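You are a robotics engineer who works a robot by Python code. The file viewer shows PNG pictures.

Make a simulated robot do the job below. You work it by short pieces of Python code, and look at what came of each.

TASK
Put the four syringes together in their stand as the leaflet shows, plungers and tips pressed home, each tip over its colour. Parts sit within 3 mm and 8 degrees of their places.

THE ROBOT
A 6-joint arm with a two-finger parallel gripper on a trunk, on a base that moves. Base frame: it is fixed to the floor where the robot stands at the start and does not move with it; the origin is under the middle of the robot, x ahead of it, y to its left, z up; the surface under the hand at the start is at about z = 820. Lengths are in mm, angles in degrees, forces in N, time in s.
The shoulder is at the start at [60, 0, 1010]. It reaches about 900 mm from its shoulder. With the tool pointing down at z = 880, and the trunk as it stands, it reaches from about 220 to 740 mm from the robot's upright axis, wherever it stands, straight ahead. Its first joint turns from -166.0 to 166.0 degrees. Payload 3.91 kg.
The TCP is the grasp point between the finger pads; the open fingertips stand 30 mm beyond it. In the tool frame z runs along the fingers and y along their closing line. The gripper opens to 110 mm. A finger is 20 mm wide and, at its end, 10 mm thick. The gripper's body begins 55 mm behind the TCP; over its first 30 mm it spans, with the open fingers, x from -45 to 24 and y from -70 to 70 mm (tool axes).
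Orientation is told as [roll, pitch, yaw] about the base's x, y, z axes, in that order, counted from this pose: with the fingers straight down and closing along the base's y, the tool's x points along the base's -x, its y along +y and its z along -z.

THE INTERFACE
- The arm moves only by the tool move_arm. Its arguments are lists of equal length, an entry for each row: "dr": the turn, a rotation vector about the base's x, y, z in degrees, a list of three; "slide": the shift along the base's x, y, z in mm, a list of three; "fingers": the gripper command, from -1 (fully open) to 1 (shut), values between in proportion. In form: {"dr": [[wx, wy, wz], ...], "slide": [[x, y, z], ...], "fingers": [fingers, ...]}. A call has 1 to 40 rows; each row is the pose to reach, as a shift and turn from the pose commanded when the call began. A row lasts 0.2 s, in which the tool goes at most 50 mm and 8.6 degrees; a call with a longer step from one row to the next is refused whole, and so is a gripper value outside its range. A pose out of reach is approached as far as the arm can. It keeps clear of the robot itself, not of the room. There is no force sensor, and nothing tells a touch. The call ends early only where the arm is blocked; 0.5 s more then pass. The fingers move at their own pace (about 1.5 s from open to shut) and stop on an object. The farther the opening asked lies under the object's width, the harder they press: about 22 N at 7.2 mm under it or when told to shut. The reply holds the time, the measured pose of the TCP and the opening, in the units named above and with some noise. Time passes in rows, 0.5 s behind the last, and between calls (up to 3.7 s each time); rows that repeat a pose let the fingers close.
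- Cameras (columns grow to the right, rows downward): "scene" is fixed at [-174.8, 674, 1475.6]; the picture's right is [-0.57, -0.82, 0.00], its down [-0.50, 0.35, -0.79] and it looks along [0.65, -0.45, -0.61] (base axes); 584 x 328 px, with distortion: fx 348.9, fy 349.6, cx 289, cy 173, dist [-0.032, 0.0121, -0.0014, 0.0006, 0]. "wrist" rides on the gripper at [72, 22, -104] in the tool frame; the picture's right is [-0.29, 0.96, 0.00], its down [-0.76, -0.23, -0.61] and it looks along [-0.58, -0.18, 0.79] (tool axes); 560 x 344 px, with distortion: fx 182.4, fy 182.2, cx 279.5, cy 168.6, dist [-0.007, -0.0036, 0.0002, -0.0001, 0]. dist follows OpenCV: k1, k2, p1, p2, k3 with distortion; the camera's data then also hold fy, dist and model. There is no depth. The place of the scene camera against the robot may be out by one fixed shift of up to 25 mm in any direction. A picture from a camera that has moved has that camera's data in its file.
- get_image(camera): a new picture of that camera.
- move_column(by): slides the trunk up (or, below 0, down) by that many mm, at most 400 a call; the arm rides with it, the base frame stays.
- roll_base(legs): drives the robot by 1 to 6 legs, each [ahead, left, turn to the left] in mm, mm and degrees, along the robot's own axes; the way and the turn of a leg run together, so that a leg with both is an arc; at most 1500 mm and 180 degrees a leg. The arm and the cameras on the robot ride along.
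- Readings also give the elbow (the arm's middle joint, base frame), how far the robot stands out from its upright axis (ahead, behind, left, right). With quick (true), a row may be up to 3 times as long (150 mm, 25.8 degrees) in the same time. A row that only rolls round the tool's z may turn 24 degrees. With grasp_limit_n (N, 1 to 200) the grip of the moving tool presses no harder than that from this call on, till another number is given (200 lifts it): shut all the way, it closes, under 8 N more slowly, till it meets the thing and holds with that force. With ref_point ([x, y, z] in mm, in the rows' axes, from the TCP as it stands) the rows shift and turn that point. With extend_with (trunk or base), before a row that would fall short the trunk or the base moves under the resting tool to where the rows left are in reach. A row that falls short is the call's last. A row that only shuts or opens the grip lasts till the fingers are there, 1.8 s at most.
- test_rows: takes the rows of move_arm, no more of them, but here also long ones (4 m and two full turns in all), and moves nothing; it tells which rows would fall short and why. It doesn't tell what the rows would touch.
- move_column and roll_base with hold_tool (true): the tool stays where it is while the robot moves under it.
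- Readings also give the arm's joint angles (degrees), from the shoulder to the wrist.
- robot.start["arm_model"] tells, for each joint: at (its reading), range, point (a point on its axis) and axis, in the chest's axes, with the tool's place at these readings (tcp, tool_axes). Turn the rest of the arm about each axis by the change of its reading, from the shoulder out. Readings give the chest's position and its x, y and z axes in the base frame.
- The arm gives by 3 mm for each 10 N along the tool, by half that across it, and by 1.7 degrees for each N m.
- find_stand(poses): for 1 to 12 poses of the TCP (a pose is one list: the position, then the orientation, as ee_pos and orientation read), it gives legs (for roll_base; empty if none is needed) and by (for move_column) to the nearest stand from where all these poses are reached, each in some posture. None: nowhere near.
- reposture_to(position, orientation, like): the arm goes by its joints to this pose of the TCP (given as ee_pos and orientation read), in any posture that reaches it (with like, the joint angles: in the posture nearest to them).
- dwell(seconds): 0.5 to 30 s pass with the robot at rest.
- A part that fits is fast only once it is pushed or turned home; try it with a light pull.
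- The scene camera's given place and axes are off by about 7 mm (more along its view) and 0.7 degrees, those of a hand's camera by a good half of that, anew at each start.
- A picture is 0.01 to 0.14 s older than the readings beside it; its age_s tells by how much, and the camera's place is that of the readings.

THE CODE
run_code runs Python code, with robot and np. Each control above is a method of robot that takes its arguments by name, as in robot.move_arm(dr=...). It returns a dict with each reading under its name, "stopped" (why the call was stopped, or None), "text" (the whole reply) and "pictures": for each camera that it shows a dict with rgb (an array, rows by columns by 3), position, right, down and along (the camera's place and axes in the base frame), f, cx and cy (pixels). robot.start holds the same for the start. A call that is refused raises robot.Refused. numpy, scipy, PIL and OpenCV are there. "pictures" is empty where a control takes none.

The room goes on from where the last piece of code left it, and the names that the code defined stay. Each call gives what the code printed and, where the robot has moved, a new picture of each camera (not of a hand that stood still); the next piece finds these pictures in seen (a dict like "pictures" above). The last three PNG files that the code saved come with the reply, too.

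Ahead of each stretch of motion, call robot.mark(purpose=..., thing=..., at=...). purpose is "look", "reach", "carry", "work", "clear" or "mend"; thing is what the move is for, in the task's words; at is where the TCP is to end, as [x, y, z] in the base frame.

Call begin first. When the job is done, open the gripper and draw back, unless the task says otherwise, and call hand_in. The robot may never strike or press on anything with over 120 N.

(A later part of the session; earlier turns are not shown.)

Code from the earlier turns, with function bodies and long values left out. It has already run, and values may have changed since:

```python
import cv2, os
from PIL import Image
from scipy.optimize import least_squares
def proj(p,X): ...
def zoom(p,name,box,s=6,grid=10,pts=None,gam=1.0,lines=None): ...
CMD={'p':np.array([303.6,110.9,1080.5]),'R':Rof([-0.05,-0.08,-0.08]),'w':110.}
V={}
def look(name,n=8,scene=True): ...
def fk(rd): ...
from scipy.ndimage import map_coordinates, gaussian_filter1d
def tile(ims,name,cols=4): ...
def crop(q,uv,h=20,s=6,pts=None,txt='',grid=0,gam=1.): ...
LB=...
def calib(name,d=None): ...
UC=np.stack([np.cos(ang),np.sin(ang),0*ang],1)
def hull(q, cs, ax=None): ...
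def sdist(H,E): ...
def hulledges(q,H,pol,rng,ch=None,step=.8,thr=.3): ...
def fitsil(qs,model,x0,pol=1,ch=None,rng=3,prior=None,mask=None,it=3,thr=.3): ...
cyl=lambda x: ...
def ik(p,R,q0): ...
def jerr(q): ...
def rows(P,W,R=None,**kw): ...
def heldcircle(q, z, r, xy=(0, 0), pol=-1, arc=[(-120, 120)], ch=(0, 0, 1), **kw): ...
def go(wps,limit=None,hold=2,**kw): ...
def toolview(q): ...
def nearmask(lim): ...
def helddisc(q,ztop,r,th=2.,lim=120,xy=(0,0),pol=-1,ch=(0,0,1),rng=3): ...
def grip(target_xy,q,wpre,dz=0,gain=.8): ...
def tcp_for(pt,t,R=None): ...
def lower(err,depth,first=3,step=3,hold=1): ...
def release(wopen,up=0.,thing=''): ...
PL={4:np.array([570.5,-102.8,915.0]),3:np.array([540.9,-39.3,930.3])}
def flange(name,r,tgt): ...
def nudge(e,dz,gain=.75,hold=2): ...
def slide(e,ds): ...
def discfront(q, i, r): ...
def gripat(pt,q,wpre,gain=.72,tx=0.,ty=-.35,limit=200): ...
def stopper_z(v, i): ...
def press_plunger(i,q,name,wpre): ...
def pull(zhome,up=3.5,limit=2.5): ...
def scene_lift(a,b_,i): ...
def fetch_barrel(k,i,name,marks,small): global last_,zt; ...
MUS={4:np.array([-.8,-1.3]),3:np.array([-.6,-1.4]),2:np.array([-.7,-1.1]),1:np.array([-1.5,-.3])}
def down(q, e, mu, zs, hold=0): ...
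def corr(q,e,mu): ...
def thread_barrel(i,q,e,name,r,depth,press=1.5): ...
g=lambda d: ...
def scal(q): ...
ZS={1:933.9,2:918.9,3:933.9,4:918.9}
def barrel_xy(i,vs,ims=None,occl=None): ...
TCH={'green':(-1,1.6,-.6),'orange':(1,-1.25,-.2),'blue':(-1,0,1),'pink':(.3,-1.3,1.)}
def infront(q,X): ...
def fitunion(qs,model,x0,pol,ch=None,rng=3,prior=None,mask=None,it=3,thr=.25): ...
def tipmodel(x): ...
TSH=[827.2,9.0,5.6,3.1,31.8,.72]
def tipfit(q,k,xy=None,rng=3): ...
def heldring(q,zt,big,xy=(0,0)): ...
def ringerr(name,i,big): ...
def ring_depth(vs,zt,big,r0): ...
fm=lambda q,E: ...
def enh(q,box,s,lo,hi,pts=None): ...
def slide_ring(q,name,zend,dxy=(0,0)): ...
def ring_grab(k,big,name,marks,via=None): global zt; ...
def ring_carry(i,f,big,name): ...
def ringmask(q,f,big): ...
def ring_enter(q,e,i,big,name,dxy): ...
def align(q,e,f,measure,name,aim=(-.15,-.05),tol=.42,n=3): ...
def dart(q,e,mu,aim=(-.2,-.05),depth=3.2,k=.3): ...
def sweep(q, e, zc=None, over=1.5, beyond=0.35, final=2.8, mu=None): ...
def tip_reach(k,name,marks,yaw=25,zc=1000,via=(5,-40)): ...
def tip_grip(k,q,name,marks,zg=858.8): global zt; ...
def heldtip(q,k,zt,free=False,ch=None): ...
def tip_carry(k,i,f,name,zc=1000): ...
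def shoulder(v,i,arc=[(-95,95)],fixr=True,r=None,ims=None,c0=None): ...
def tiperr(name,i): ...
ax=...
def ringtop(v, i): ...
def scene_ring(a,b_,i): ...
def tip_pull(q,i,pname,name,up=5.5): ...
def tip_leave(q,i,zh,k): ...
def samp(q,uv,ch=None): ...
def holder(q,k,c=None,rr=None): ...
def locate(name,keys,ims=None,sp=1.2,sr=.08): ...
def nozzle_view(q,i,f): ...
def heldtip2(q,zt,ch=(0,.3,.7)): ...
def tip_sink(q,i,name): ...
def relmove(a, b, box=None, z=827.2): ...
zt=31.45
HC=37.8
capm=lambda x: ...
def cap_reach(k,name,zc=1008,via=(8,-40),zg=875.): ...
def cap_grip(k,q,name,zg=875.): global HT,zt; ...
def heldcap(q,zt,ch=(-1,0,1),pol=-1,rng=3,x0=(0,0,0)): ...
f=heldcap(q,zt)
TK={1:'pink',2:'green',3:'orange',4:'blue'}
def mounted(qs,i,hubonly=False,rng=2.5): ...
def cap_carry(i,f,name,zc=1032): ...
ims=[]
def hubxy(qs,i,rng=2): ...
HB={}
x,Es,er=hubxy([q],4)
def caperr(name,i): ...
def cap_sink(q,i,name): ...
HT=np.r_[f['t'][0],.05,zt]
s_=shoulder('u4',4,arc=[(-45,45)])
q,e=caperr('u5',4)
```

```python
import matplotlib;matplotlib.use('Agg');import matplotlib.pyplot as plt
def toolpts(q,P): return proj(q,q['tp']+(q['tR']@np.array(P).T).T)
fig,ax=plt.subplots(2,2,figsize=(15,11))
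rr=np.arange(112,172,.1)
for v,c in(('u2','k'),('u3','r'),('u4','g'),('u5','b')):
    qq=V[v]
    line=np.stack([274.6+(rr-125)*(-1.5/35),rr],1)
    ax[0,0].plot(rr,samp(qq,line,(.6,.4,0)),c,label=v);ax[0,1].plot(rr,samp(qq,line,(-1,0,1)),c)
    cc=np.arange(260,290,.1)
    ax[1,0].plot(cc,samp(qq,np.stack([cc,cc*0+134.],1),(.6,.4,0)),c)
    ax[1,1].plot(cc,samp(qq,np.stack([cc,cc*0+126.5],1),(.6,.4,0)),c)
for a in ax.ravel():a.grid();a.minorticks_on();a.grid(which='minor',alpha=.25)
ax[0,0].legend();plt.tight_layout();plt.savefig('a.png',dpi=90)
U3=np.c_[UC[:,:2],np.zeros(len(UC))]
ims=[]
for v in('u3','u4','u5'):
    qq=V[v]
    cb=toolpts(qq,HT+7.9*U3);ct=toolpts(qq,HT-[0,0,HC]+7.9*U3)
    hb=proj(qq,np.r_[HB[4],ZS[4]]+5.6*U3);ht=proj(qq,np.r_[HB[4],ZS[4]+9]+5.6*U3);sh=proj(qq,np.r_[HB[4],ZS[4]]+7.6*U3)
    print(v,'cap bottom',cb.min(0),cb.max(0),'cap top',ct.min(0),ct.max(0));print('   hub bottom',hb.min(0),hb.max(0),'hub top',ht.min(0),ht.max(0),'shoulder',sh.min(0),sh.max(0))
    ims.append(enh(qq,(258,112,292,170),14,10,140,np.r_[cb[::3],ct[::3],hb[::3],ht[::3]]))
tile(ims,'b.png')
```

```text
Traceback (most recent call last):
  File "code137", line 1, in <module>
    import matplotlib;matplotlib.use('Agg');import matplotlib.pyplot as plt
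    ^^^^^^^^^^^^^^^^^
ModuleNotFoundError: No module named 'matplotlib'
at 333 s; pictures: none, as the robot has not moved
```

```python
def toolpts(q,P): return proj(q,q['tp']+(q['tR']@np.array(P).T).T)
def peaks(q,a,b,ch,n=6):
    a=np.array(a,float);b=np.array(b,float);L_=np.linalg.norm(b-a);t=np.arange(0,L_,.1);uv=a+t[:,None]*(b-a)/L_
    g=gaussian_filter1d(samp(q,uv,ch),3,order=1)*10;m=np.abs(g)
    I=[i for i in range(3,len(t)-3) if m[i]>=m[i-1] and m[i]>m[i+1] and m[i]>1.5]
    k=int(abs(b-a)[1]>abs(b-a)[0])
    return ' '.join('%.1f(%+.0f)'%(uv[i,k],g[i]) for i in I)
for v in('u2','u3','u4','u5'):
    qq=V[v];print(v)
    print(' vert lum',peaks(qq,(275,112),(272.7,170),(.6,.4,0)))
    print(' vert chr',peaks(qq,(275,112),(272.7,170),(-1,0,1)))
    for r in(126.5,131,134,157):print(' row',r,peaks(qq,(258,r),(286,r),(.6,.4,0)))
U3=np.c_[UC[:,:2],np.zeros(len(UC))]
ims=[]
for v in('u3','u4','u5'):
    qq=V[v]
    cb=toolpts(qq,HT+7.9*U3);ct=toolpts(qq,HT-[0,0,HC]+7.9*U3)
    hb=proj(qq,np.r_[HB[4],ZS[4]]+5.6*U3);ht=proj(qq,np.r_[HB[4],ZS[4]+9]+5.6*U3);sh=proj(qq,np.r_[HB[4],ZS[4]]+7.6*U3)
    print(v,'cap bottom',cb.min(0),cb.max(0),'cap top',ct.min(0),ct.max(0));print('   hub bottom',hb.min(0),hb.max(0),'hub top',ht.min(0),ht.max(0),'shoulder',sh.min(0),sh.max(0))
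    ims.append(enh(qq,(258,112,292,170),14,10,140,np.r_[cb[::3],ct[::3],hb[::3],ht[::3]]))
tile(ims,'b.png')
```

```text
u2
 vert lum 121.8(-3) 124.7(-3) 126.5(-4) 130.5(-9) 144.0(+14) 147.8(-6) 149.8(+6) 153.6(+5) 158.5(+7) 164.0(-10) 166.0(+9) 169.1(+2)
 vert chr 127.5(+9) 144.3(-2) 148.0(+2) 161.6(+3) 166.3(-14)
 row 126.5 265.2(-2) 268.1(-2) 270.7(-2) 272.4(-2) 274.4(-2) 285.3(+3)
 row 131 264.2(-3) 269.4(-6) 272.2(-3) 275.6(+2) 278.6(+2) 280.7(-8) 283.5(-5)
 row 134 260.1(-2) 263.4(-5) 265.4(+7) 267.8(-10) 278.0(+2) 280.0(-7)
 row 157 259.8(-2) 262.7(+14) 264.6(+20) 267.6(+2) 275.7(+4) 279.8(-29)
u3
 vert lum 113.2(+12) 115.2(-20) 118.1(+3) 121.2(-3) 127.4(+13) 129.7(-3) 133.7(+15) 141.6(-6) 144.2(+10) 147.7(-5) 149.6(+6) 153.6(+3) 161.7(-10) 164.0(-12) 166.3(+26)
 vert chr 115.5(+18) 127.1(-16) 132.9(-3) 148.6(+2)
 row 126.5 258.6(-5) 261.8(+3) 270.8(-23) 279.2(+20)
 row 131 266.7(-13) 273.1(-16) 275.5(+18) 280.1(-7) 283.3(-10) 285.6(+2)
 row 134 265.5(-17) 273.4(-8) 275.0(+5) 279.8(-20) 283.5(-2) 285.3(+2)
 row 157 258.4(+2) 260.0(-6) 262.5(+14) 264.6(+21) 267.5(+12) 279.8(-30) 284.4(-2)
u4
 vert lum 113.2(+5) 114.5(-5) 115.9(+4) 118.6(-14) 121.5(+14) 123.7(-22) 127.2(+12) 129.7(-4) 143.9(+24) 148.0(-5) 149.6(+7) 153.6(+3) 161.7(-10) 164.1(-11) 166.3(+25)
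 vert chr 123.8(+16) 127.6(-12) 143.8(-2) 148.0(+2) 166.3(-2)
 row 126.5 261.4(-2) 264.7(-3) 266.6(+10) 268.9(-21) 273.3(+2) 275.6(-2) 279.4(+22) 281.8(-10) 284.2(+2)
 row 131 261.1(-2) 263.2(+2) 266.3(+3) 268.4(-14) 279.4(+6) 282.6(-8) 285.5(+2)
 row 134 262.9(-2) 265.5(-13) 268.2(-17) 279.8(-5) 283.4(-2) 285.3(+2)
 row 157 258.4(+2) 260.0(-6) 262.5(+15) 264.6(+20) 267.5(+11) 270.6(+2) 279.8(-30) 284.5(-2)
u5
 vert lum 112.4(+2) 114.1(-2) 116.5(-3) 117.7(+2) 120.6(-12) 123.7(+12) 125.9(-18) 127.8(+11) 129.6(-5) 143.9(+22) 147.6(-4) 149.5(+7) 153.6(+3) 161.7(-10) 164.1(-11) 166.3(+25)
 vert chr 125.5(+8) 128.6(-4) 143.8(-3) 148.0(+2)
 row 126.5 261.1(-2) 266.6(+7) 268.6(-9) 270.8(-7) 277.4(+10) 279.3(+7) 281.6(-18) 285.4(+2)
 row 131 261.5(-2) 264.7(-2) 266.4(+7) 268.5(-11) 279.2(+6) 282.0(-7) 285.4(+2)
 row 134 261.0(+4) 265.5(-11) 268.2(-18) 277.3(+2) 279.9(-4) 283.5(-2) 285.3(+2)
 row 157 258.4(+2) 260.0(-6) 262.4(+14) 264.6(+20) 267.5(+11) 279.8(-30)
u3 cap bottom [265.68 127.6 ] [282.58 142.89] cap top [262.84 149.25] [283.38 166.29]
   hub bottom [269.79 115.24] [280.01 125.01] hub top [269.44 118.44] [280.04 128.46] shoulder [267.96 113.43] [281.84 126.69]
u4 cap bottom [265.68 127.6 ] [282.58 142.89] cap top [262.84 149.25] [283.38 166.29]
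   hub bottom [268.57 123.98] [279.97 134.53] hub top [268.13 127.93] [280.01 138.77] shoulder [266.53 122.01] [282.   136.33]
u5 cap bottom [265.68 127.6 ] [282.58 142.89] cap top [262.84 149.25] [283.38 166.29]
   hub bottom [268.28 125.72] [279.74 136.26] hub top [267.79 129.81] [279.74 140.62] shoulder [266.23 123.76] [281.79 138.06]
at 333 s; pictures: b.png
```

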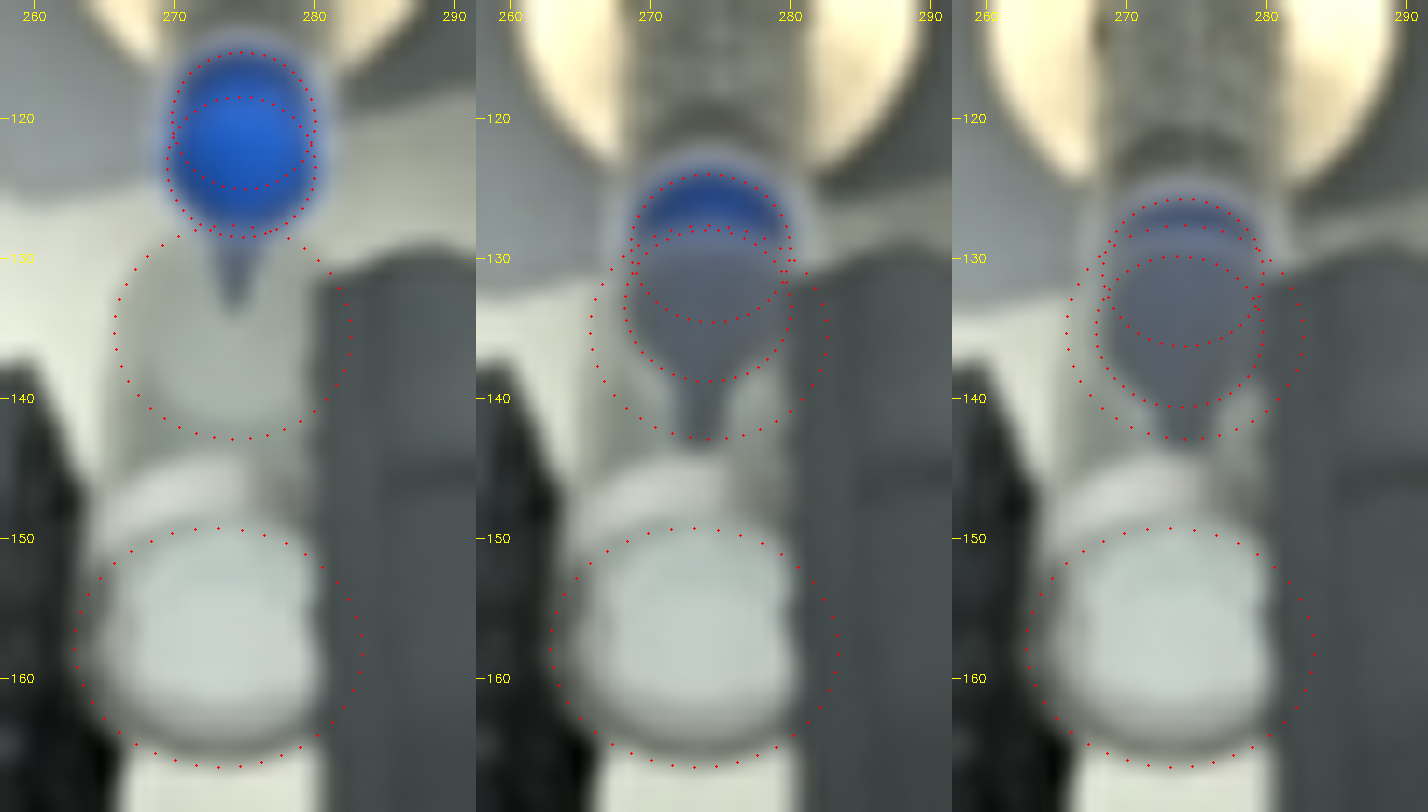

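```python
print(list(V))
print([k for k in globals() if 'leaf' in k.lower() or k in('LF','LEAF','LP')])
names=[v for v in V if 'f32' in V[v]]
sel=[v for v in ['a0','a1','a2','a3','a4','b1','c1','d1','e1','f1','g1','h1','i1','j1','k1','l1','m1','n1','o1','p1','q1','r1','s1','u3'] if v in V]
ims=[]
for v in sel:
    im=cv2.resize(np.ascontiguousarray(V[v]['rgb']),(350,215),interpolation=cv2.INTER_AREA);cv2.putText(im,v,(3,20),0,.7,(255,255,0),2);ims.append(im)
tile(ims,'a.png',4)
Image.fromarray(zoom(V['u5']['S'],None,(205,200,250,250),16,0,None,.8)).save('b.png')
```

```text
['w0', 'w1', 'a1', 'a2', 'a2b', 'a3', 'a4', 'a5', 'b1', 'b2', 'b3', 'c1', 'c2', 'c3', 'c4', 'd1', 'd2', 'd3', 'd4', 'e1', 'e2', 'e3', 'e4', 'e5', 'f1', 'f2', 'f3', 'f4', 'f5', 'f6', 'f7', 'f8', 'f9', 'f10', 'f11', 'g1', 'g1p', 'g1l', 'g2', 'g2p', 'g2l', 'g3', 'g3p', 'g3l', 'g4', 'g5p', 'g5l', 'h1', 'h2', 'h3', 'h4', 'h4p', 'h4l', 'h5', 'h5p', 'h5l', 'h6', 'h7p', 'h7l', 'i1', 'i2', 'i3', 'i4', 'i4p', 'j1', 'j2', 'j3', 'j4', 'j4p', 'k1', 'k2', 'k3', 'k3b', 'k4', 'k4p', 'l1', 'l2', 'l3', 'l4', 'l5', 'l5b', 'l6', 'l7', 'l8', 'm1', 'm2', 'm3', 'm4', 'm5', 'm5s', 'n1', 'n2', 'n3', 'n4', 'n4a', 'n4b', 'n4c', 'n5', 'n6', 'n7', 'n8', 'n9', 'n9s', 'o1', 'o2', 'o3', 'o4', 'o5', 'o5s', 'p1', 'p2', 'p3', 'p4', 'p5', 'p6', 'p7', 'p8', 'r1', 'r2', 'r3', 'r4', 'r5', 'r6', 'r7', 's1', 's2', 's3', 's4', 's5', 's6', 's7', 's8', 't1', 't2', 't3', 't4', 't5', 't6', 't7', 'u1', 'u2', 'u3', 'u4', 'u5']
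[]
at 333 s; pictures: a.png, b.png
```

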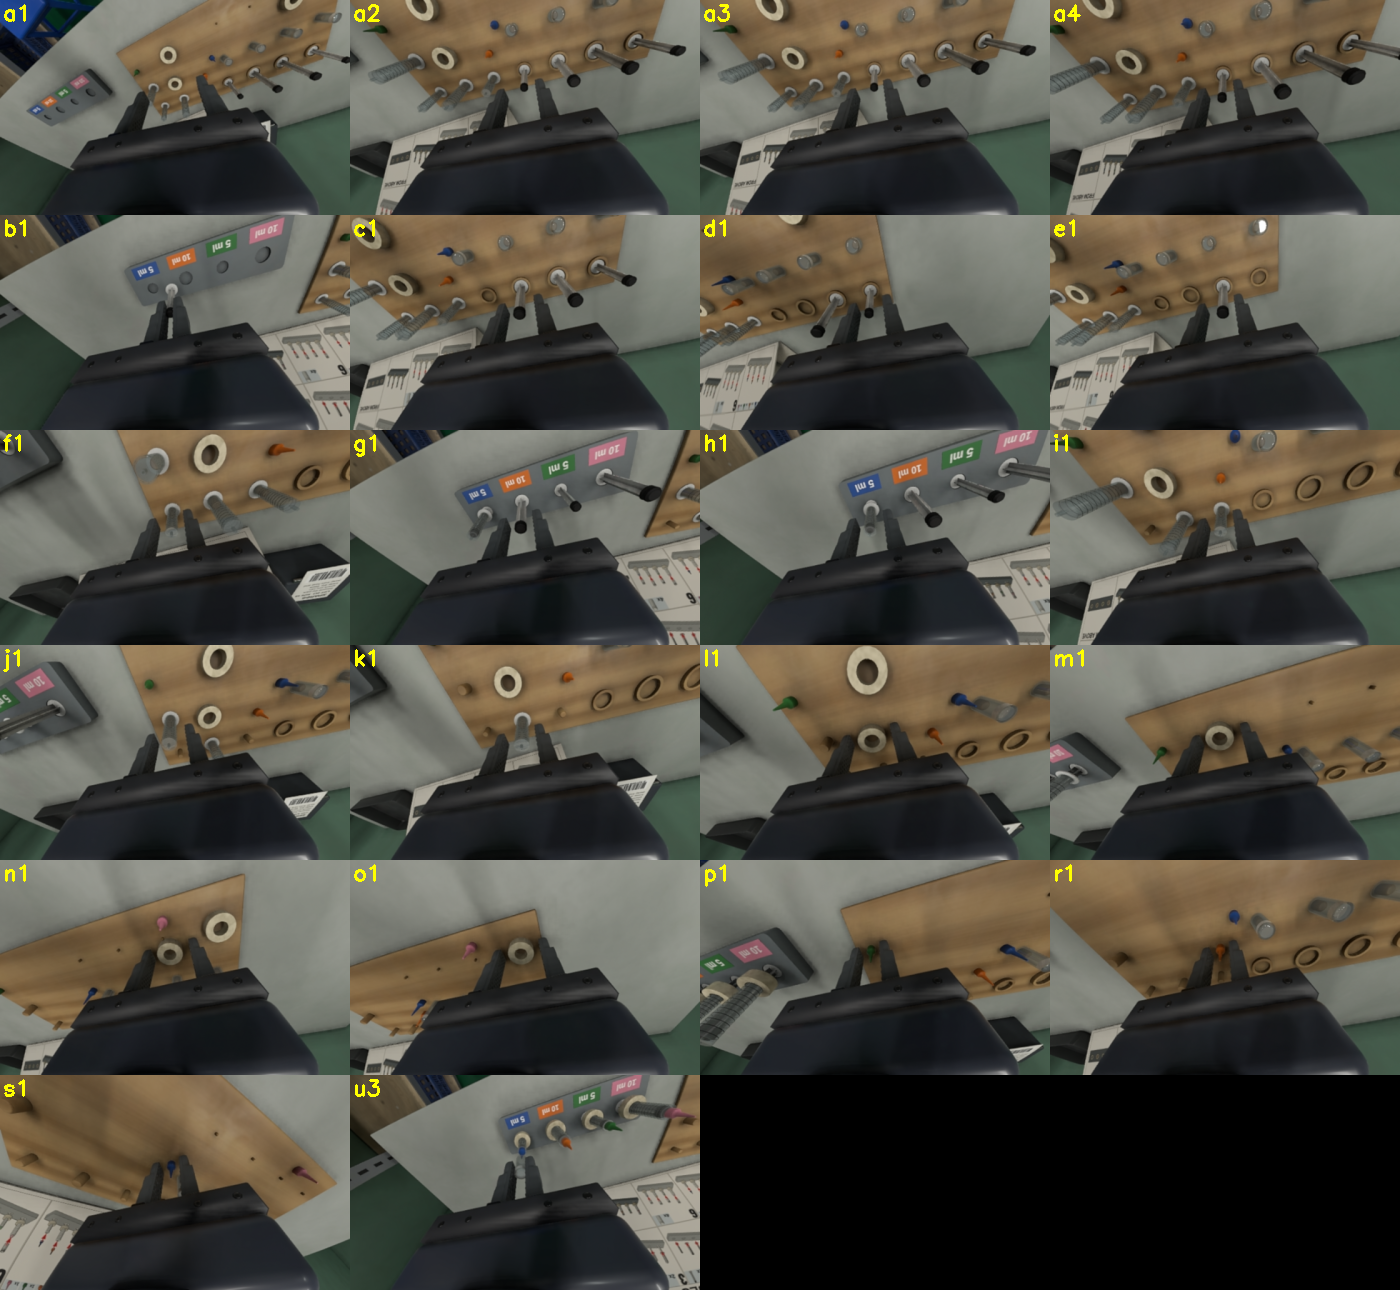

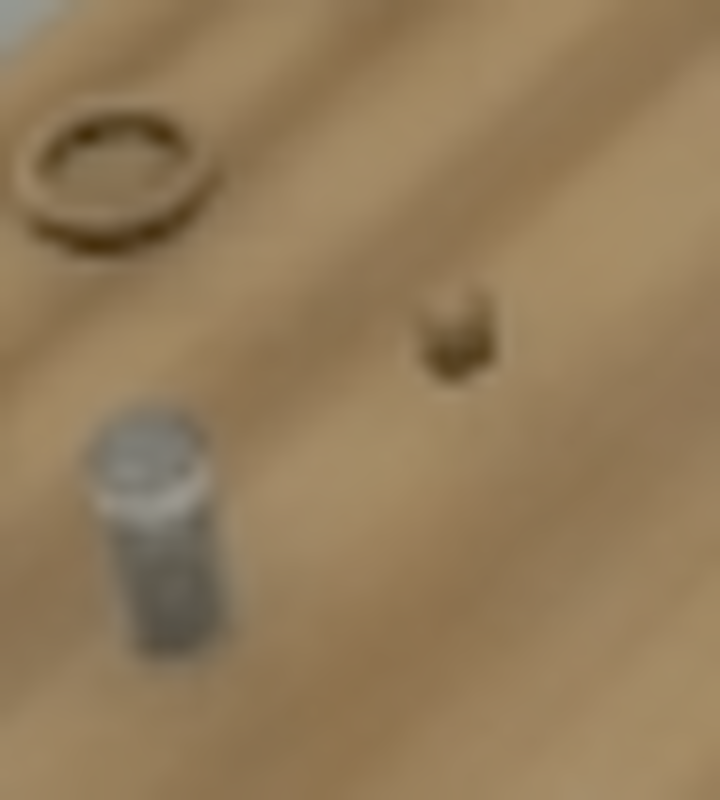

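```python
def big(v,box,s,rot=True):
    a=V[v]['f32'][box[1]:box[3],box[0]:box[2]];a=cv2.resize(a,None,fx=s,fy=s,interpolation=cv2.INTER_CUBIC)
    a=np.clip((a-np.percentile(a,1))/(np.percentile(a,99)-np.percentile(a,1))*255,0,255).astype(np.uint8)
    return np.ascontiguousarray(a[::-1,::-1]) if rot else a
tile([big('s1',(0,190,150,310),6),big('s2',(0,190,150,310),6)],'a.png',1)
tile([big('a4',(40,200,160,300),6),big('h1',(420,190,560,300),6),big('b1',(410,170,560,270),5),big('u3',(410,150,560,260),5)],'b.png',2)
```

```text
at 333 s; pictures: a.png, b.png
```

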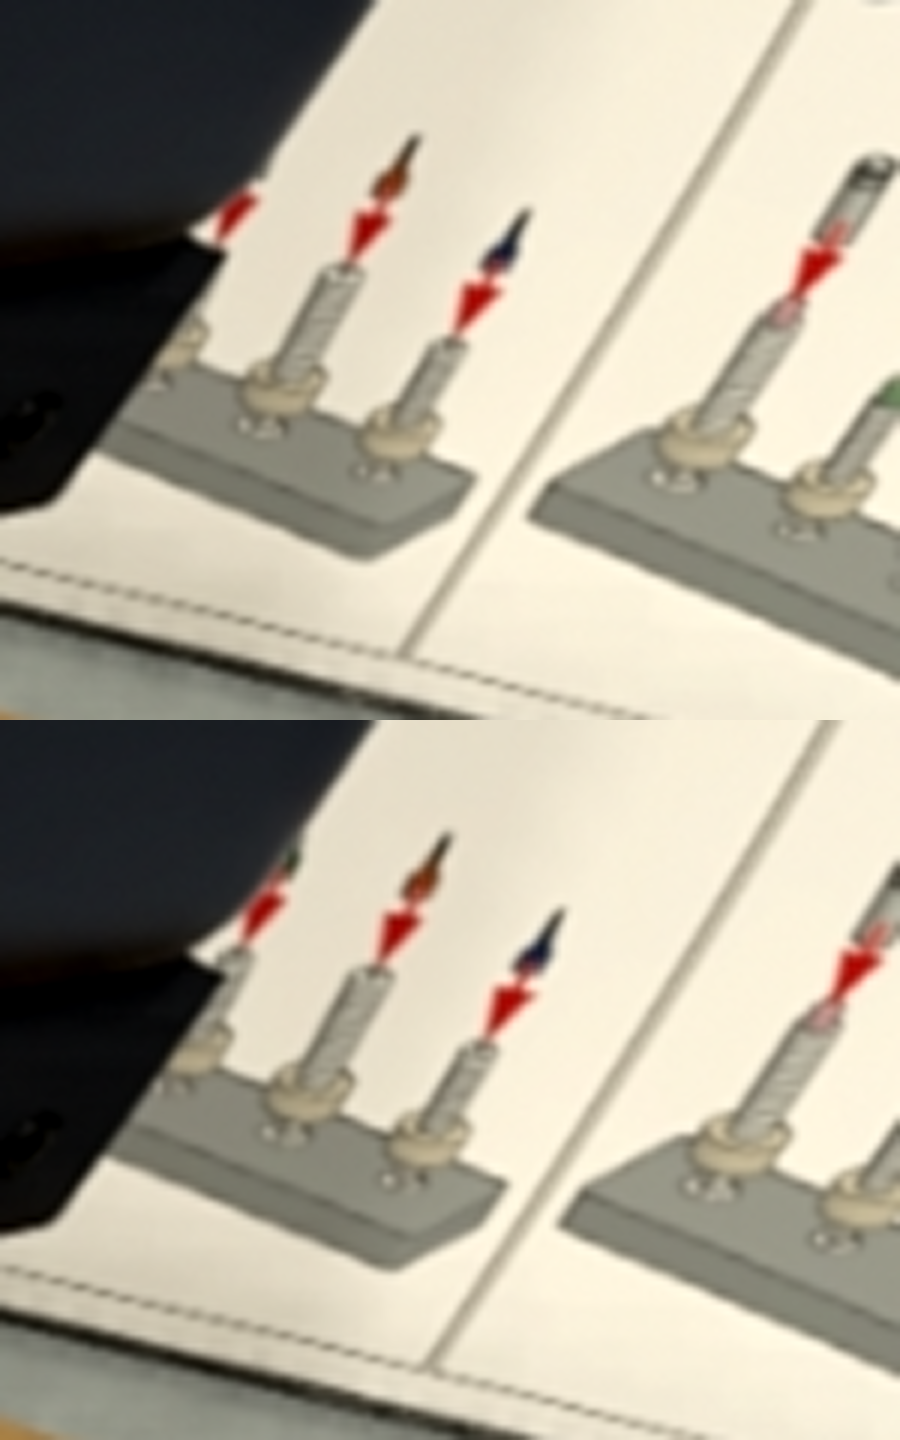

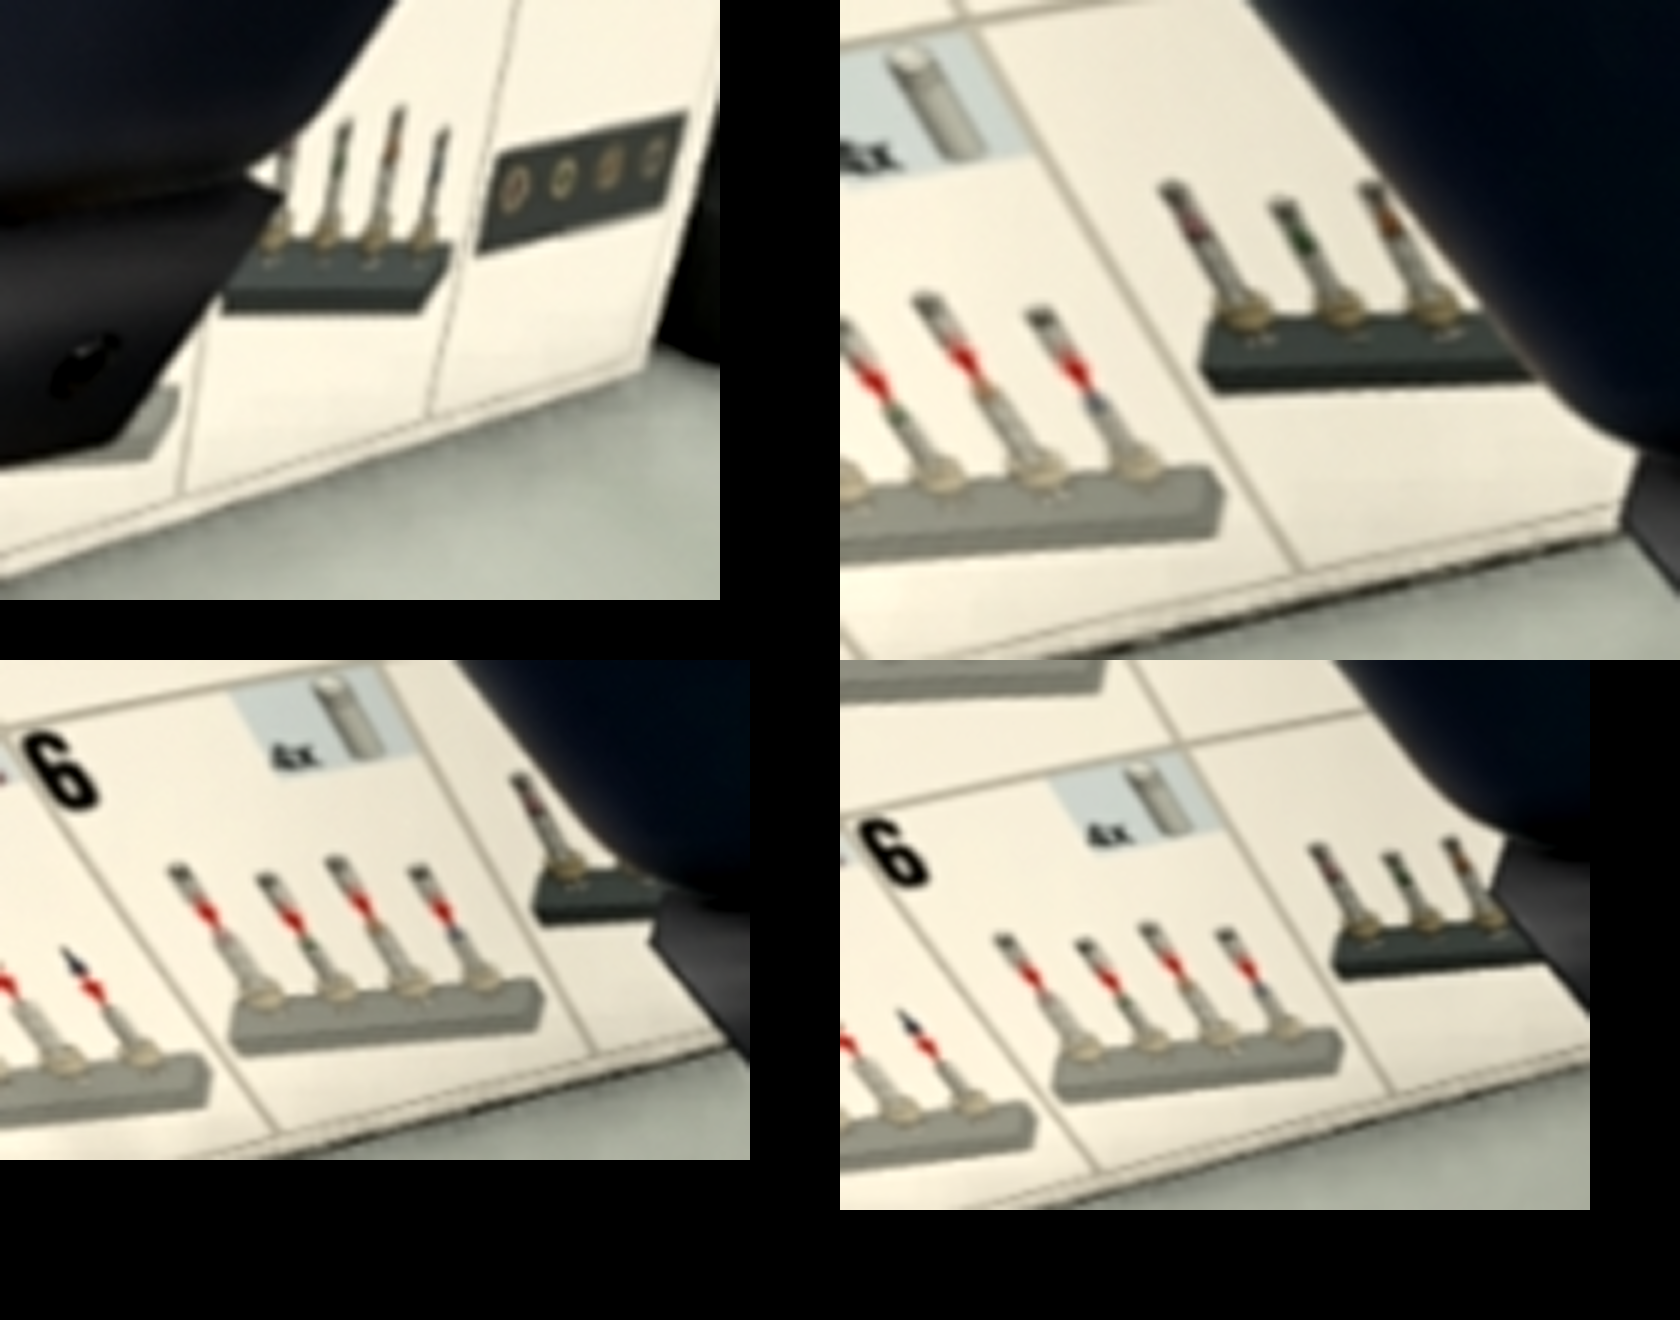

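```python
FW=np.array([np.cos(np.radians(25)),np.sin(np.radians(25))]);LT=np.array([-FW[1],FW[0]])
robot.mark(purpose='mend',thing='cap',at=[*HB[4],ZS[4]+zt])
b=CMD['p'][:2].copy()
rows([np.r_[b+FW*s-LT*.12*s,z] for s,z in((0.1,975.0),(.4,975.1),(.7,975.0),(.9,974.6),(.8,972.8))],[0]*5)
q,e=caperr('u6',4)
def rel(v):
    qq=V[v];print(v,' vert',peaks(qq,(275,116),(273.5,146),(.6,.4,0)))
    for r in(126.5,131,134,141):print('  row',r,peaks(qq,(262,r),(284,r),(.6,.4,0)))
rel('u6')
tile([enh(V[v],(250,100,300,175),12,10,150) for v in('u5','u6')],'a.png')
```

```text
cmd [ 571.35 -101.93  972.8 ] [ 0.  0. 25.] read [568.8, -102.3, 976.7] [-0.2, 0.2, 24.9] w 15.5 t 334.7 
u6 true [ 570.15 -102.06  976.58] [-0.24  0.07 24.98] true-cmd [-1.21 -0.13  3.78] marks ['Lpink', 'Lgreen', 'Lor', 'Lblue'] rms 0.41
  mouth against the hub top [-0.12  0.79  0.5 ]
u6  vert 116.4(-3) 117.6(+6) 120.5(-16) 123.9(+16) 125.9(-19) 127.8(+11) 129.7(-4) 143.9(+22)
  row 126.5 265.3(-2) 267.0(+4) 268.7(-5) 271.4(-9) 277.7(+10) 281.6(-15)
  row 131 262.7(-2) 264.3(-2) 266.3(+7) 268.4(-12) 279.4(+6) 281.8(-9)
  row 134 265.5(-11) 268.1(-17) 280.0(-5) 283.4(-2)
  row 141 262.4(+19) 264.6(-17) 269.5(+3) 272.0(-14) 276.5(+17) 279.9(-17)
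at 335 s; pictures: scene, wrist, a.png
```

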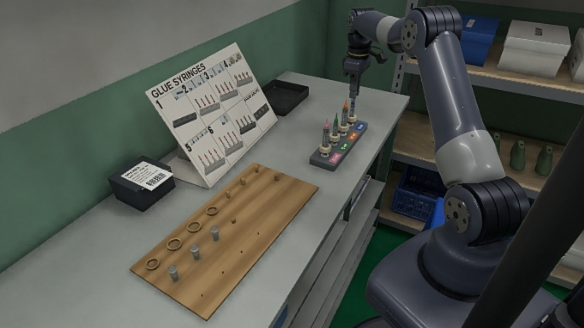

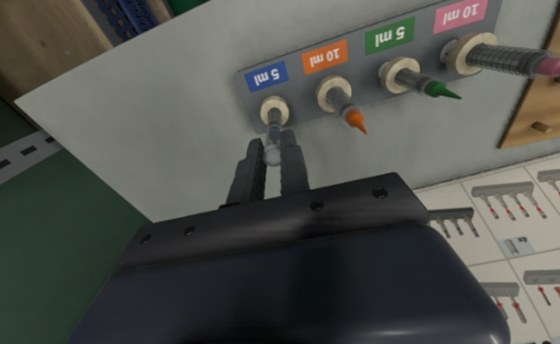

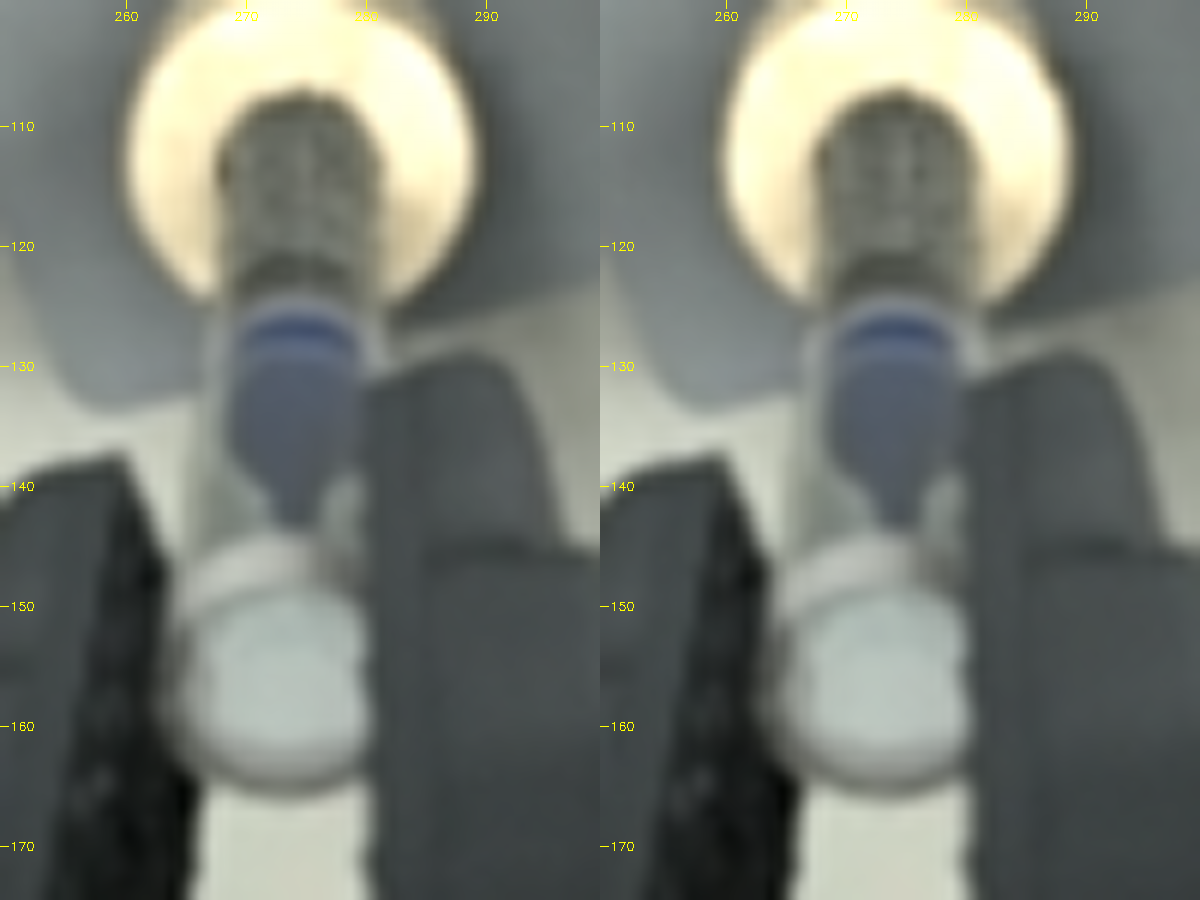

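```python
# panel junction below panel 6 / finished picture, and top junction; from enlarged crops (rotated by 180 deg)
def uncrop(box,s,x,y): return np.array([box[2]-(x+.5)/s-.5,box[3]-(y+.5)/s-.5])
h1b=(420,190,560,300);u3b=(410,150,560,260);b1b=(410,170,560,270);a4b=(40,200,160,300)
J1={'h1':uncrop(h1b,6,1303-840,568),'u3':uncrop(u3b,5,1392-840,1095-660),'b1':uncrop(b1b,5,596,1052-660),'a4':uncrop(a4b,6,181,495)}
J2={'h1':uncrop(h1b,6,965-840,20),'u3':uncrop(u3b,5,1185-840,745-660)}
J3={'u3':uncrop(u3b,5,1100-840,1172-660),'b1':uncrop(b1b,5,281,1132-660)}
def tri2(J):
    x0=np.array([600.,250,850])
    o=least_squares(lambda x:np.concatenate([proj(V[v],x)[0]-uv for v,uv in J.items()]),x0);return o.x,np.abs(o.fun).max()
for J in(J1,J2,J3):print(tri2(J))
```

```text
(array([664.33, 253.53, 831.37]), np.float64(0.4636848203396937))
(array([716.88, 279.55, 946.99]), np.float64(0.3333963614812774))
(array([611.22, 330.4 , 836.89]), np.float64(0.17404432824798732))
at 335 s; pictures: none, as the robot has not moved
```

```python
O=np.array([664.33,253.53,831.37]);up_=np.array([716.88,279.55,946.99])-O;up_/=np.linalg.norm(up_)
rt=np.cross([0,0,1.],up_);rt=-rt/np.linalg.norm(rt)
if rt[1]>0: rt=-rt
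print(rt,up_)
S_=5;xs=np.arange(-110,110,1/S_);ys=np.arange(135,-5,-1/S_);XX,YY=np.meshgrid(xs,ys);PW=O+XX[...,None]*rt+YY[...,None]*up_
def rect(qq):
    uv=proj(qq,PW.reshape(-1,3)).reshape(*XX.shape,2).astype(np.float32)
    return cv2.remap(qq['f32'].astype(np.float32),uv[...,0],uv[...,1],cv2.INTER_CUBIC)
ims=[]
for v in('h1','h3','s4','s7','a4','i1'):
    r=rect(V[v]);r=np.clip(r*255/np.percentile(r,98),0,255).astype(np.uint8);r=cv2.resize(r,None,fx=.7,fy=.7,interpolation=cv2.INTER_AREA);cv2.putText(r,v,(3,20),0,.7,(255,0,0),2);ims.append(r)
tile(ims,'a.png',2)
```

```text
[ 0.44 -0.9  -0.  ] [0.41 0.2  0.89]
at 335 s; pictures: a.png
```

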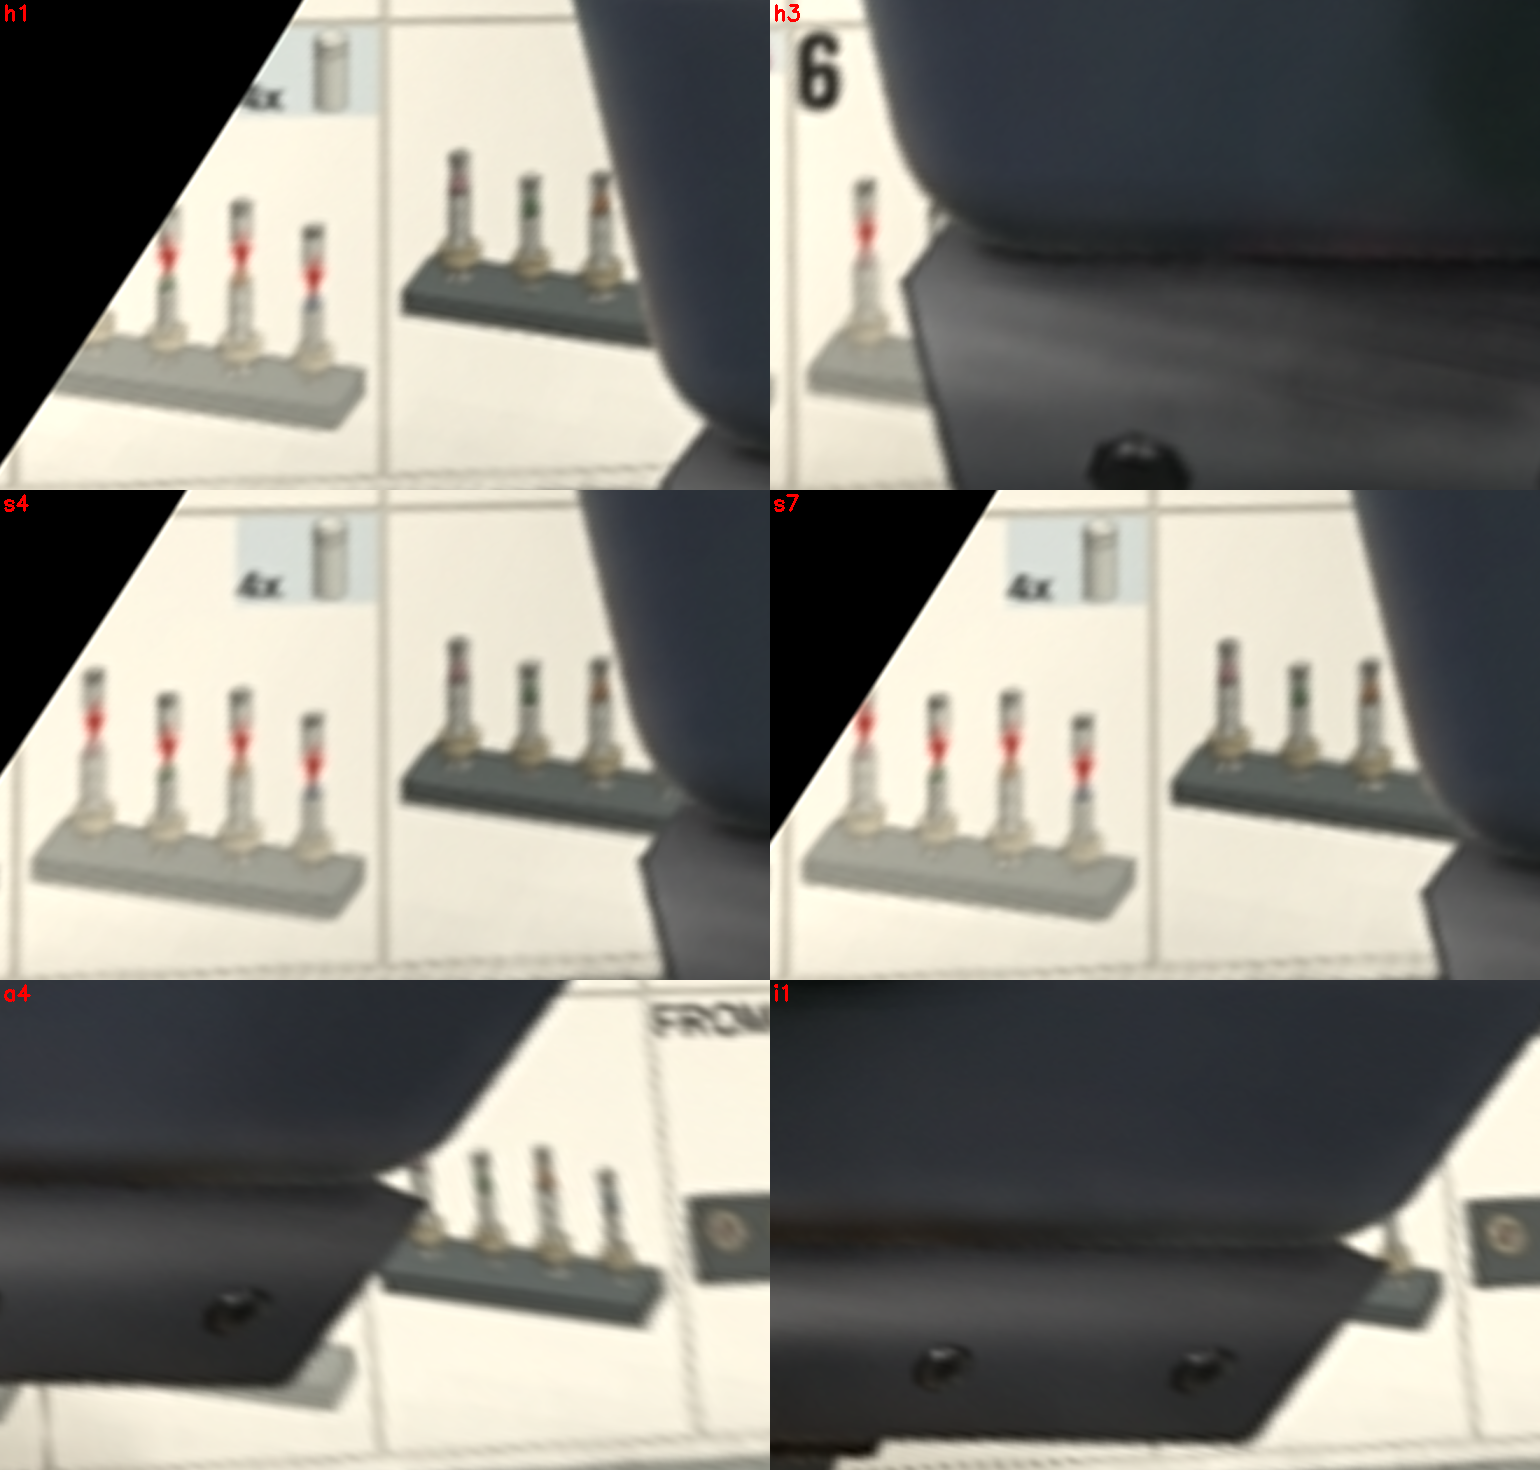

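```python
S_=12;xs=np.arange(-45,70,1/S_);ys=np.arange(100,15,-1/S_);XX,YY=np.meshgrid(xs,ys);PW=O+XX[...,None]*rt+YY[...,None]*up_
ref=rect(V['s7']);g=lambda r:cv2.resize((r.mean(2)/np.percentile(r.mean(2),90)).astype(np.float32),None,fx=1/3,fy=1/3,interpolation=cv2.INTER_AREA)
acc=[];mk=np.zeros(g(ref).shape,np.uint8);mk[:,60:380]=1
for v,qq in V.items():
    if 'tp' not in qq or np.linalg.norm(qq['tp'][:2]-PL[4][:2])>15 or qq['tp'][2]>980: continue
    r=rect(qq);Wm=np.eye(2,3,dtype=np.float32)
    try: c,Wm=cv2.findTransformECC(g(ref),g(r),Wm,cv2.MOTION_AFFINE,(3,60,1e-5),mk,3)
    except Exception: continue
    if c<.97: continue
    Wm[:,2]*=3;acc.append(cv2.warpAffine(r,Wm,r.shape[1::-1],flags=cv2.INTER_CUBIC|cv2.WARP_INVERSE_MAP)/np.percentile(r.mean(2),90))
print(len(acc));A=np.mean(acc,0);A=A+1.8*(A-cv2.GaussianBlur(A,(0,0),9))
im=np.clip(np.clip(A,0,9)**.8*235,0,255).astype(np.uint8).copy()
for y in range(0,im.shape[0],50):cv2.putText(im,str(y),(0,y+4),0,.4,(255,0,0));cv2.line(im,(30,y),(45,y),(255,0,0))
Image.fromarray(im).save('a.png')
```

```text
38
at 335 s; pictures: a.png
```

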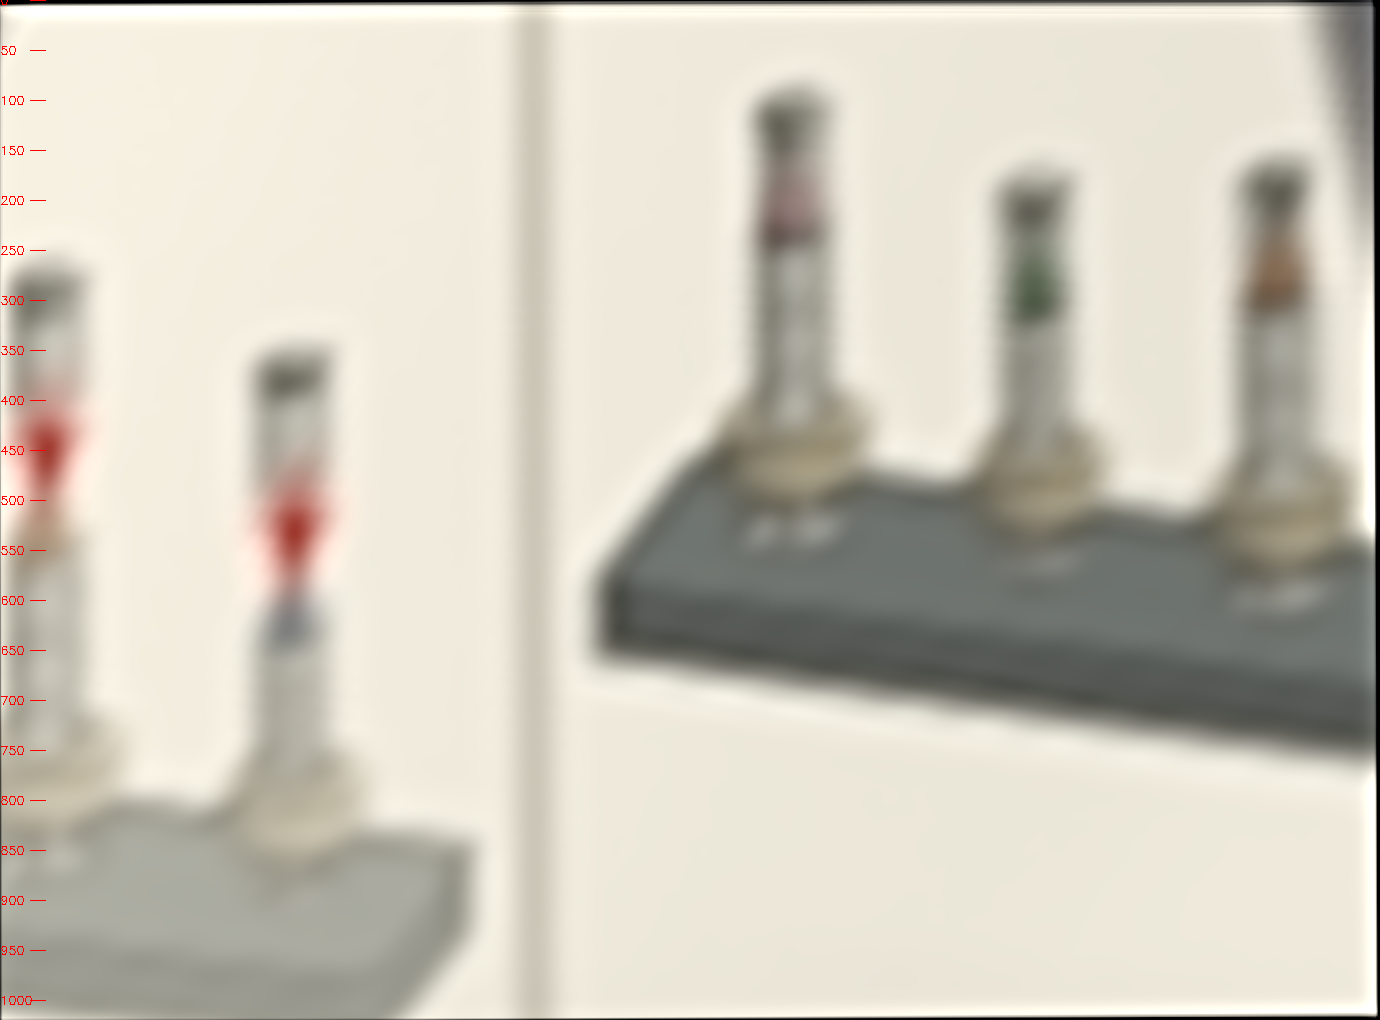

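```python
look('u6b',n=30,scene=False)
for k in('position','right','down','along','tp','tR'):V['u6b'][k]=V['u6'][k]
def nrm(v):
    a=V[v]['f32'].astype(np.float32);return a/a[152:160,268:278].mean((0,1))
ims=[]
for v in('u3','u4','u5','u6b'):
    a=nrm(v)[118:152,260:288];a=cv2.resize(a,None,fx=13,fy=13,interpolation=cv2.INTER_CUBIC);ims.append(np.clip((a-.3)/.8*255,0,255).astype(np.uint8))
for v in('u3','u4','u5','u6b'):
    a=(nrm(v)-nrm('u3'))[118:152,260:288,:2].mean(2);a=cv2.resize(a,None,fx=13,fy=13,interpolation=cv2.INTER_CUBIC);ims.append(np.repeat(np.clip(200+a*450,0,255).astype(np.uint8)[...,None],3,2))
tile(ims,'a.png',4)
for v in('u4','u5','u6b'):
    d=dict(f32=(nrm(v)-nrm('u3'))*100);print(v)
    for r in range(135,144):print('  ',r,peaks(d,(265,r),(281,r),(.6,.4,0)))
```

```text
u4
   135 265.6(+3) 268.5(-15) 271.6(-2) 276.2(+2) 279.8(+13)
   136 265.7(+2) 268.8(-13) 279.6(+12)
   137 265.6(+2) 269.7(-12) 279.1(+9)
   138 265.5(+2) 270.8(-14) 276.4(+13) 278.6(+6)
   139 271.4(-16) 276.1(+16) 279.2(+2)
   140 271.6(-17) 275.5(+19) 279.7(+2)
   141 271.7(-16) 275.5(+19)
   142 271.7(-15) 275.3(+16)
   143 271.9(-13) 275.0(+12)
u5
   135 265.5(+4) 268.3(-15) 273.5(+2) 276.4(+2) 279.9(+14)
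   136 265.5(+4) 268.4(-16) 279.8(+14)
   137 265.7(+3) 268.5(-17) 279.7(+14)
   138 265.6(+2) 269.0(-15) 279.4(+14)
   139 269.7(-14) 278.9(+12)
   140 270.8(-13) 276.9(+13)
   141 271.8(-17) 276.5(+17)
   142 272.1(-15) 276.3(+15)
   143 272.4(-12) 276.2(+12)
u6b
   135 265.6(+4) 268.2(-14) 276.4(+2) 279.8(+14)
   136 265.6(+4) 268.3(-16) 279.8(+15)
   137 265.6(+3) 268.5(-17) 279.7(+14)
   138 265.5(+2) 268.8(-15) 279.4(+13)
   139 269.5(-14) 278.7(+12)
   140 270.9(-12) 277.0(+13)
   141 272.0(-15) 276.5(+16)
   142 272.4(-14) 276.4(+15) 279.5(+2)
   143 272.6(-13) 276.3(+13) 279.3(+2)
at 335 s; pictures: a.png
```

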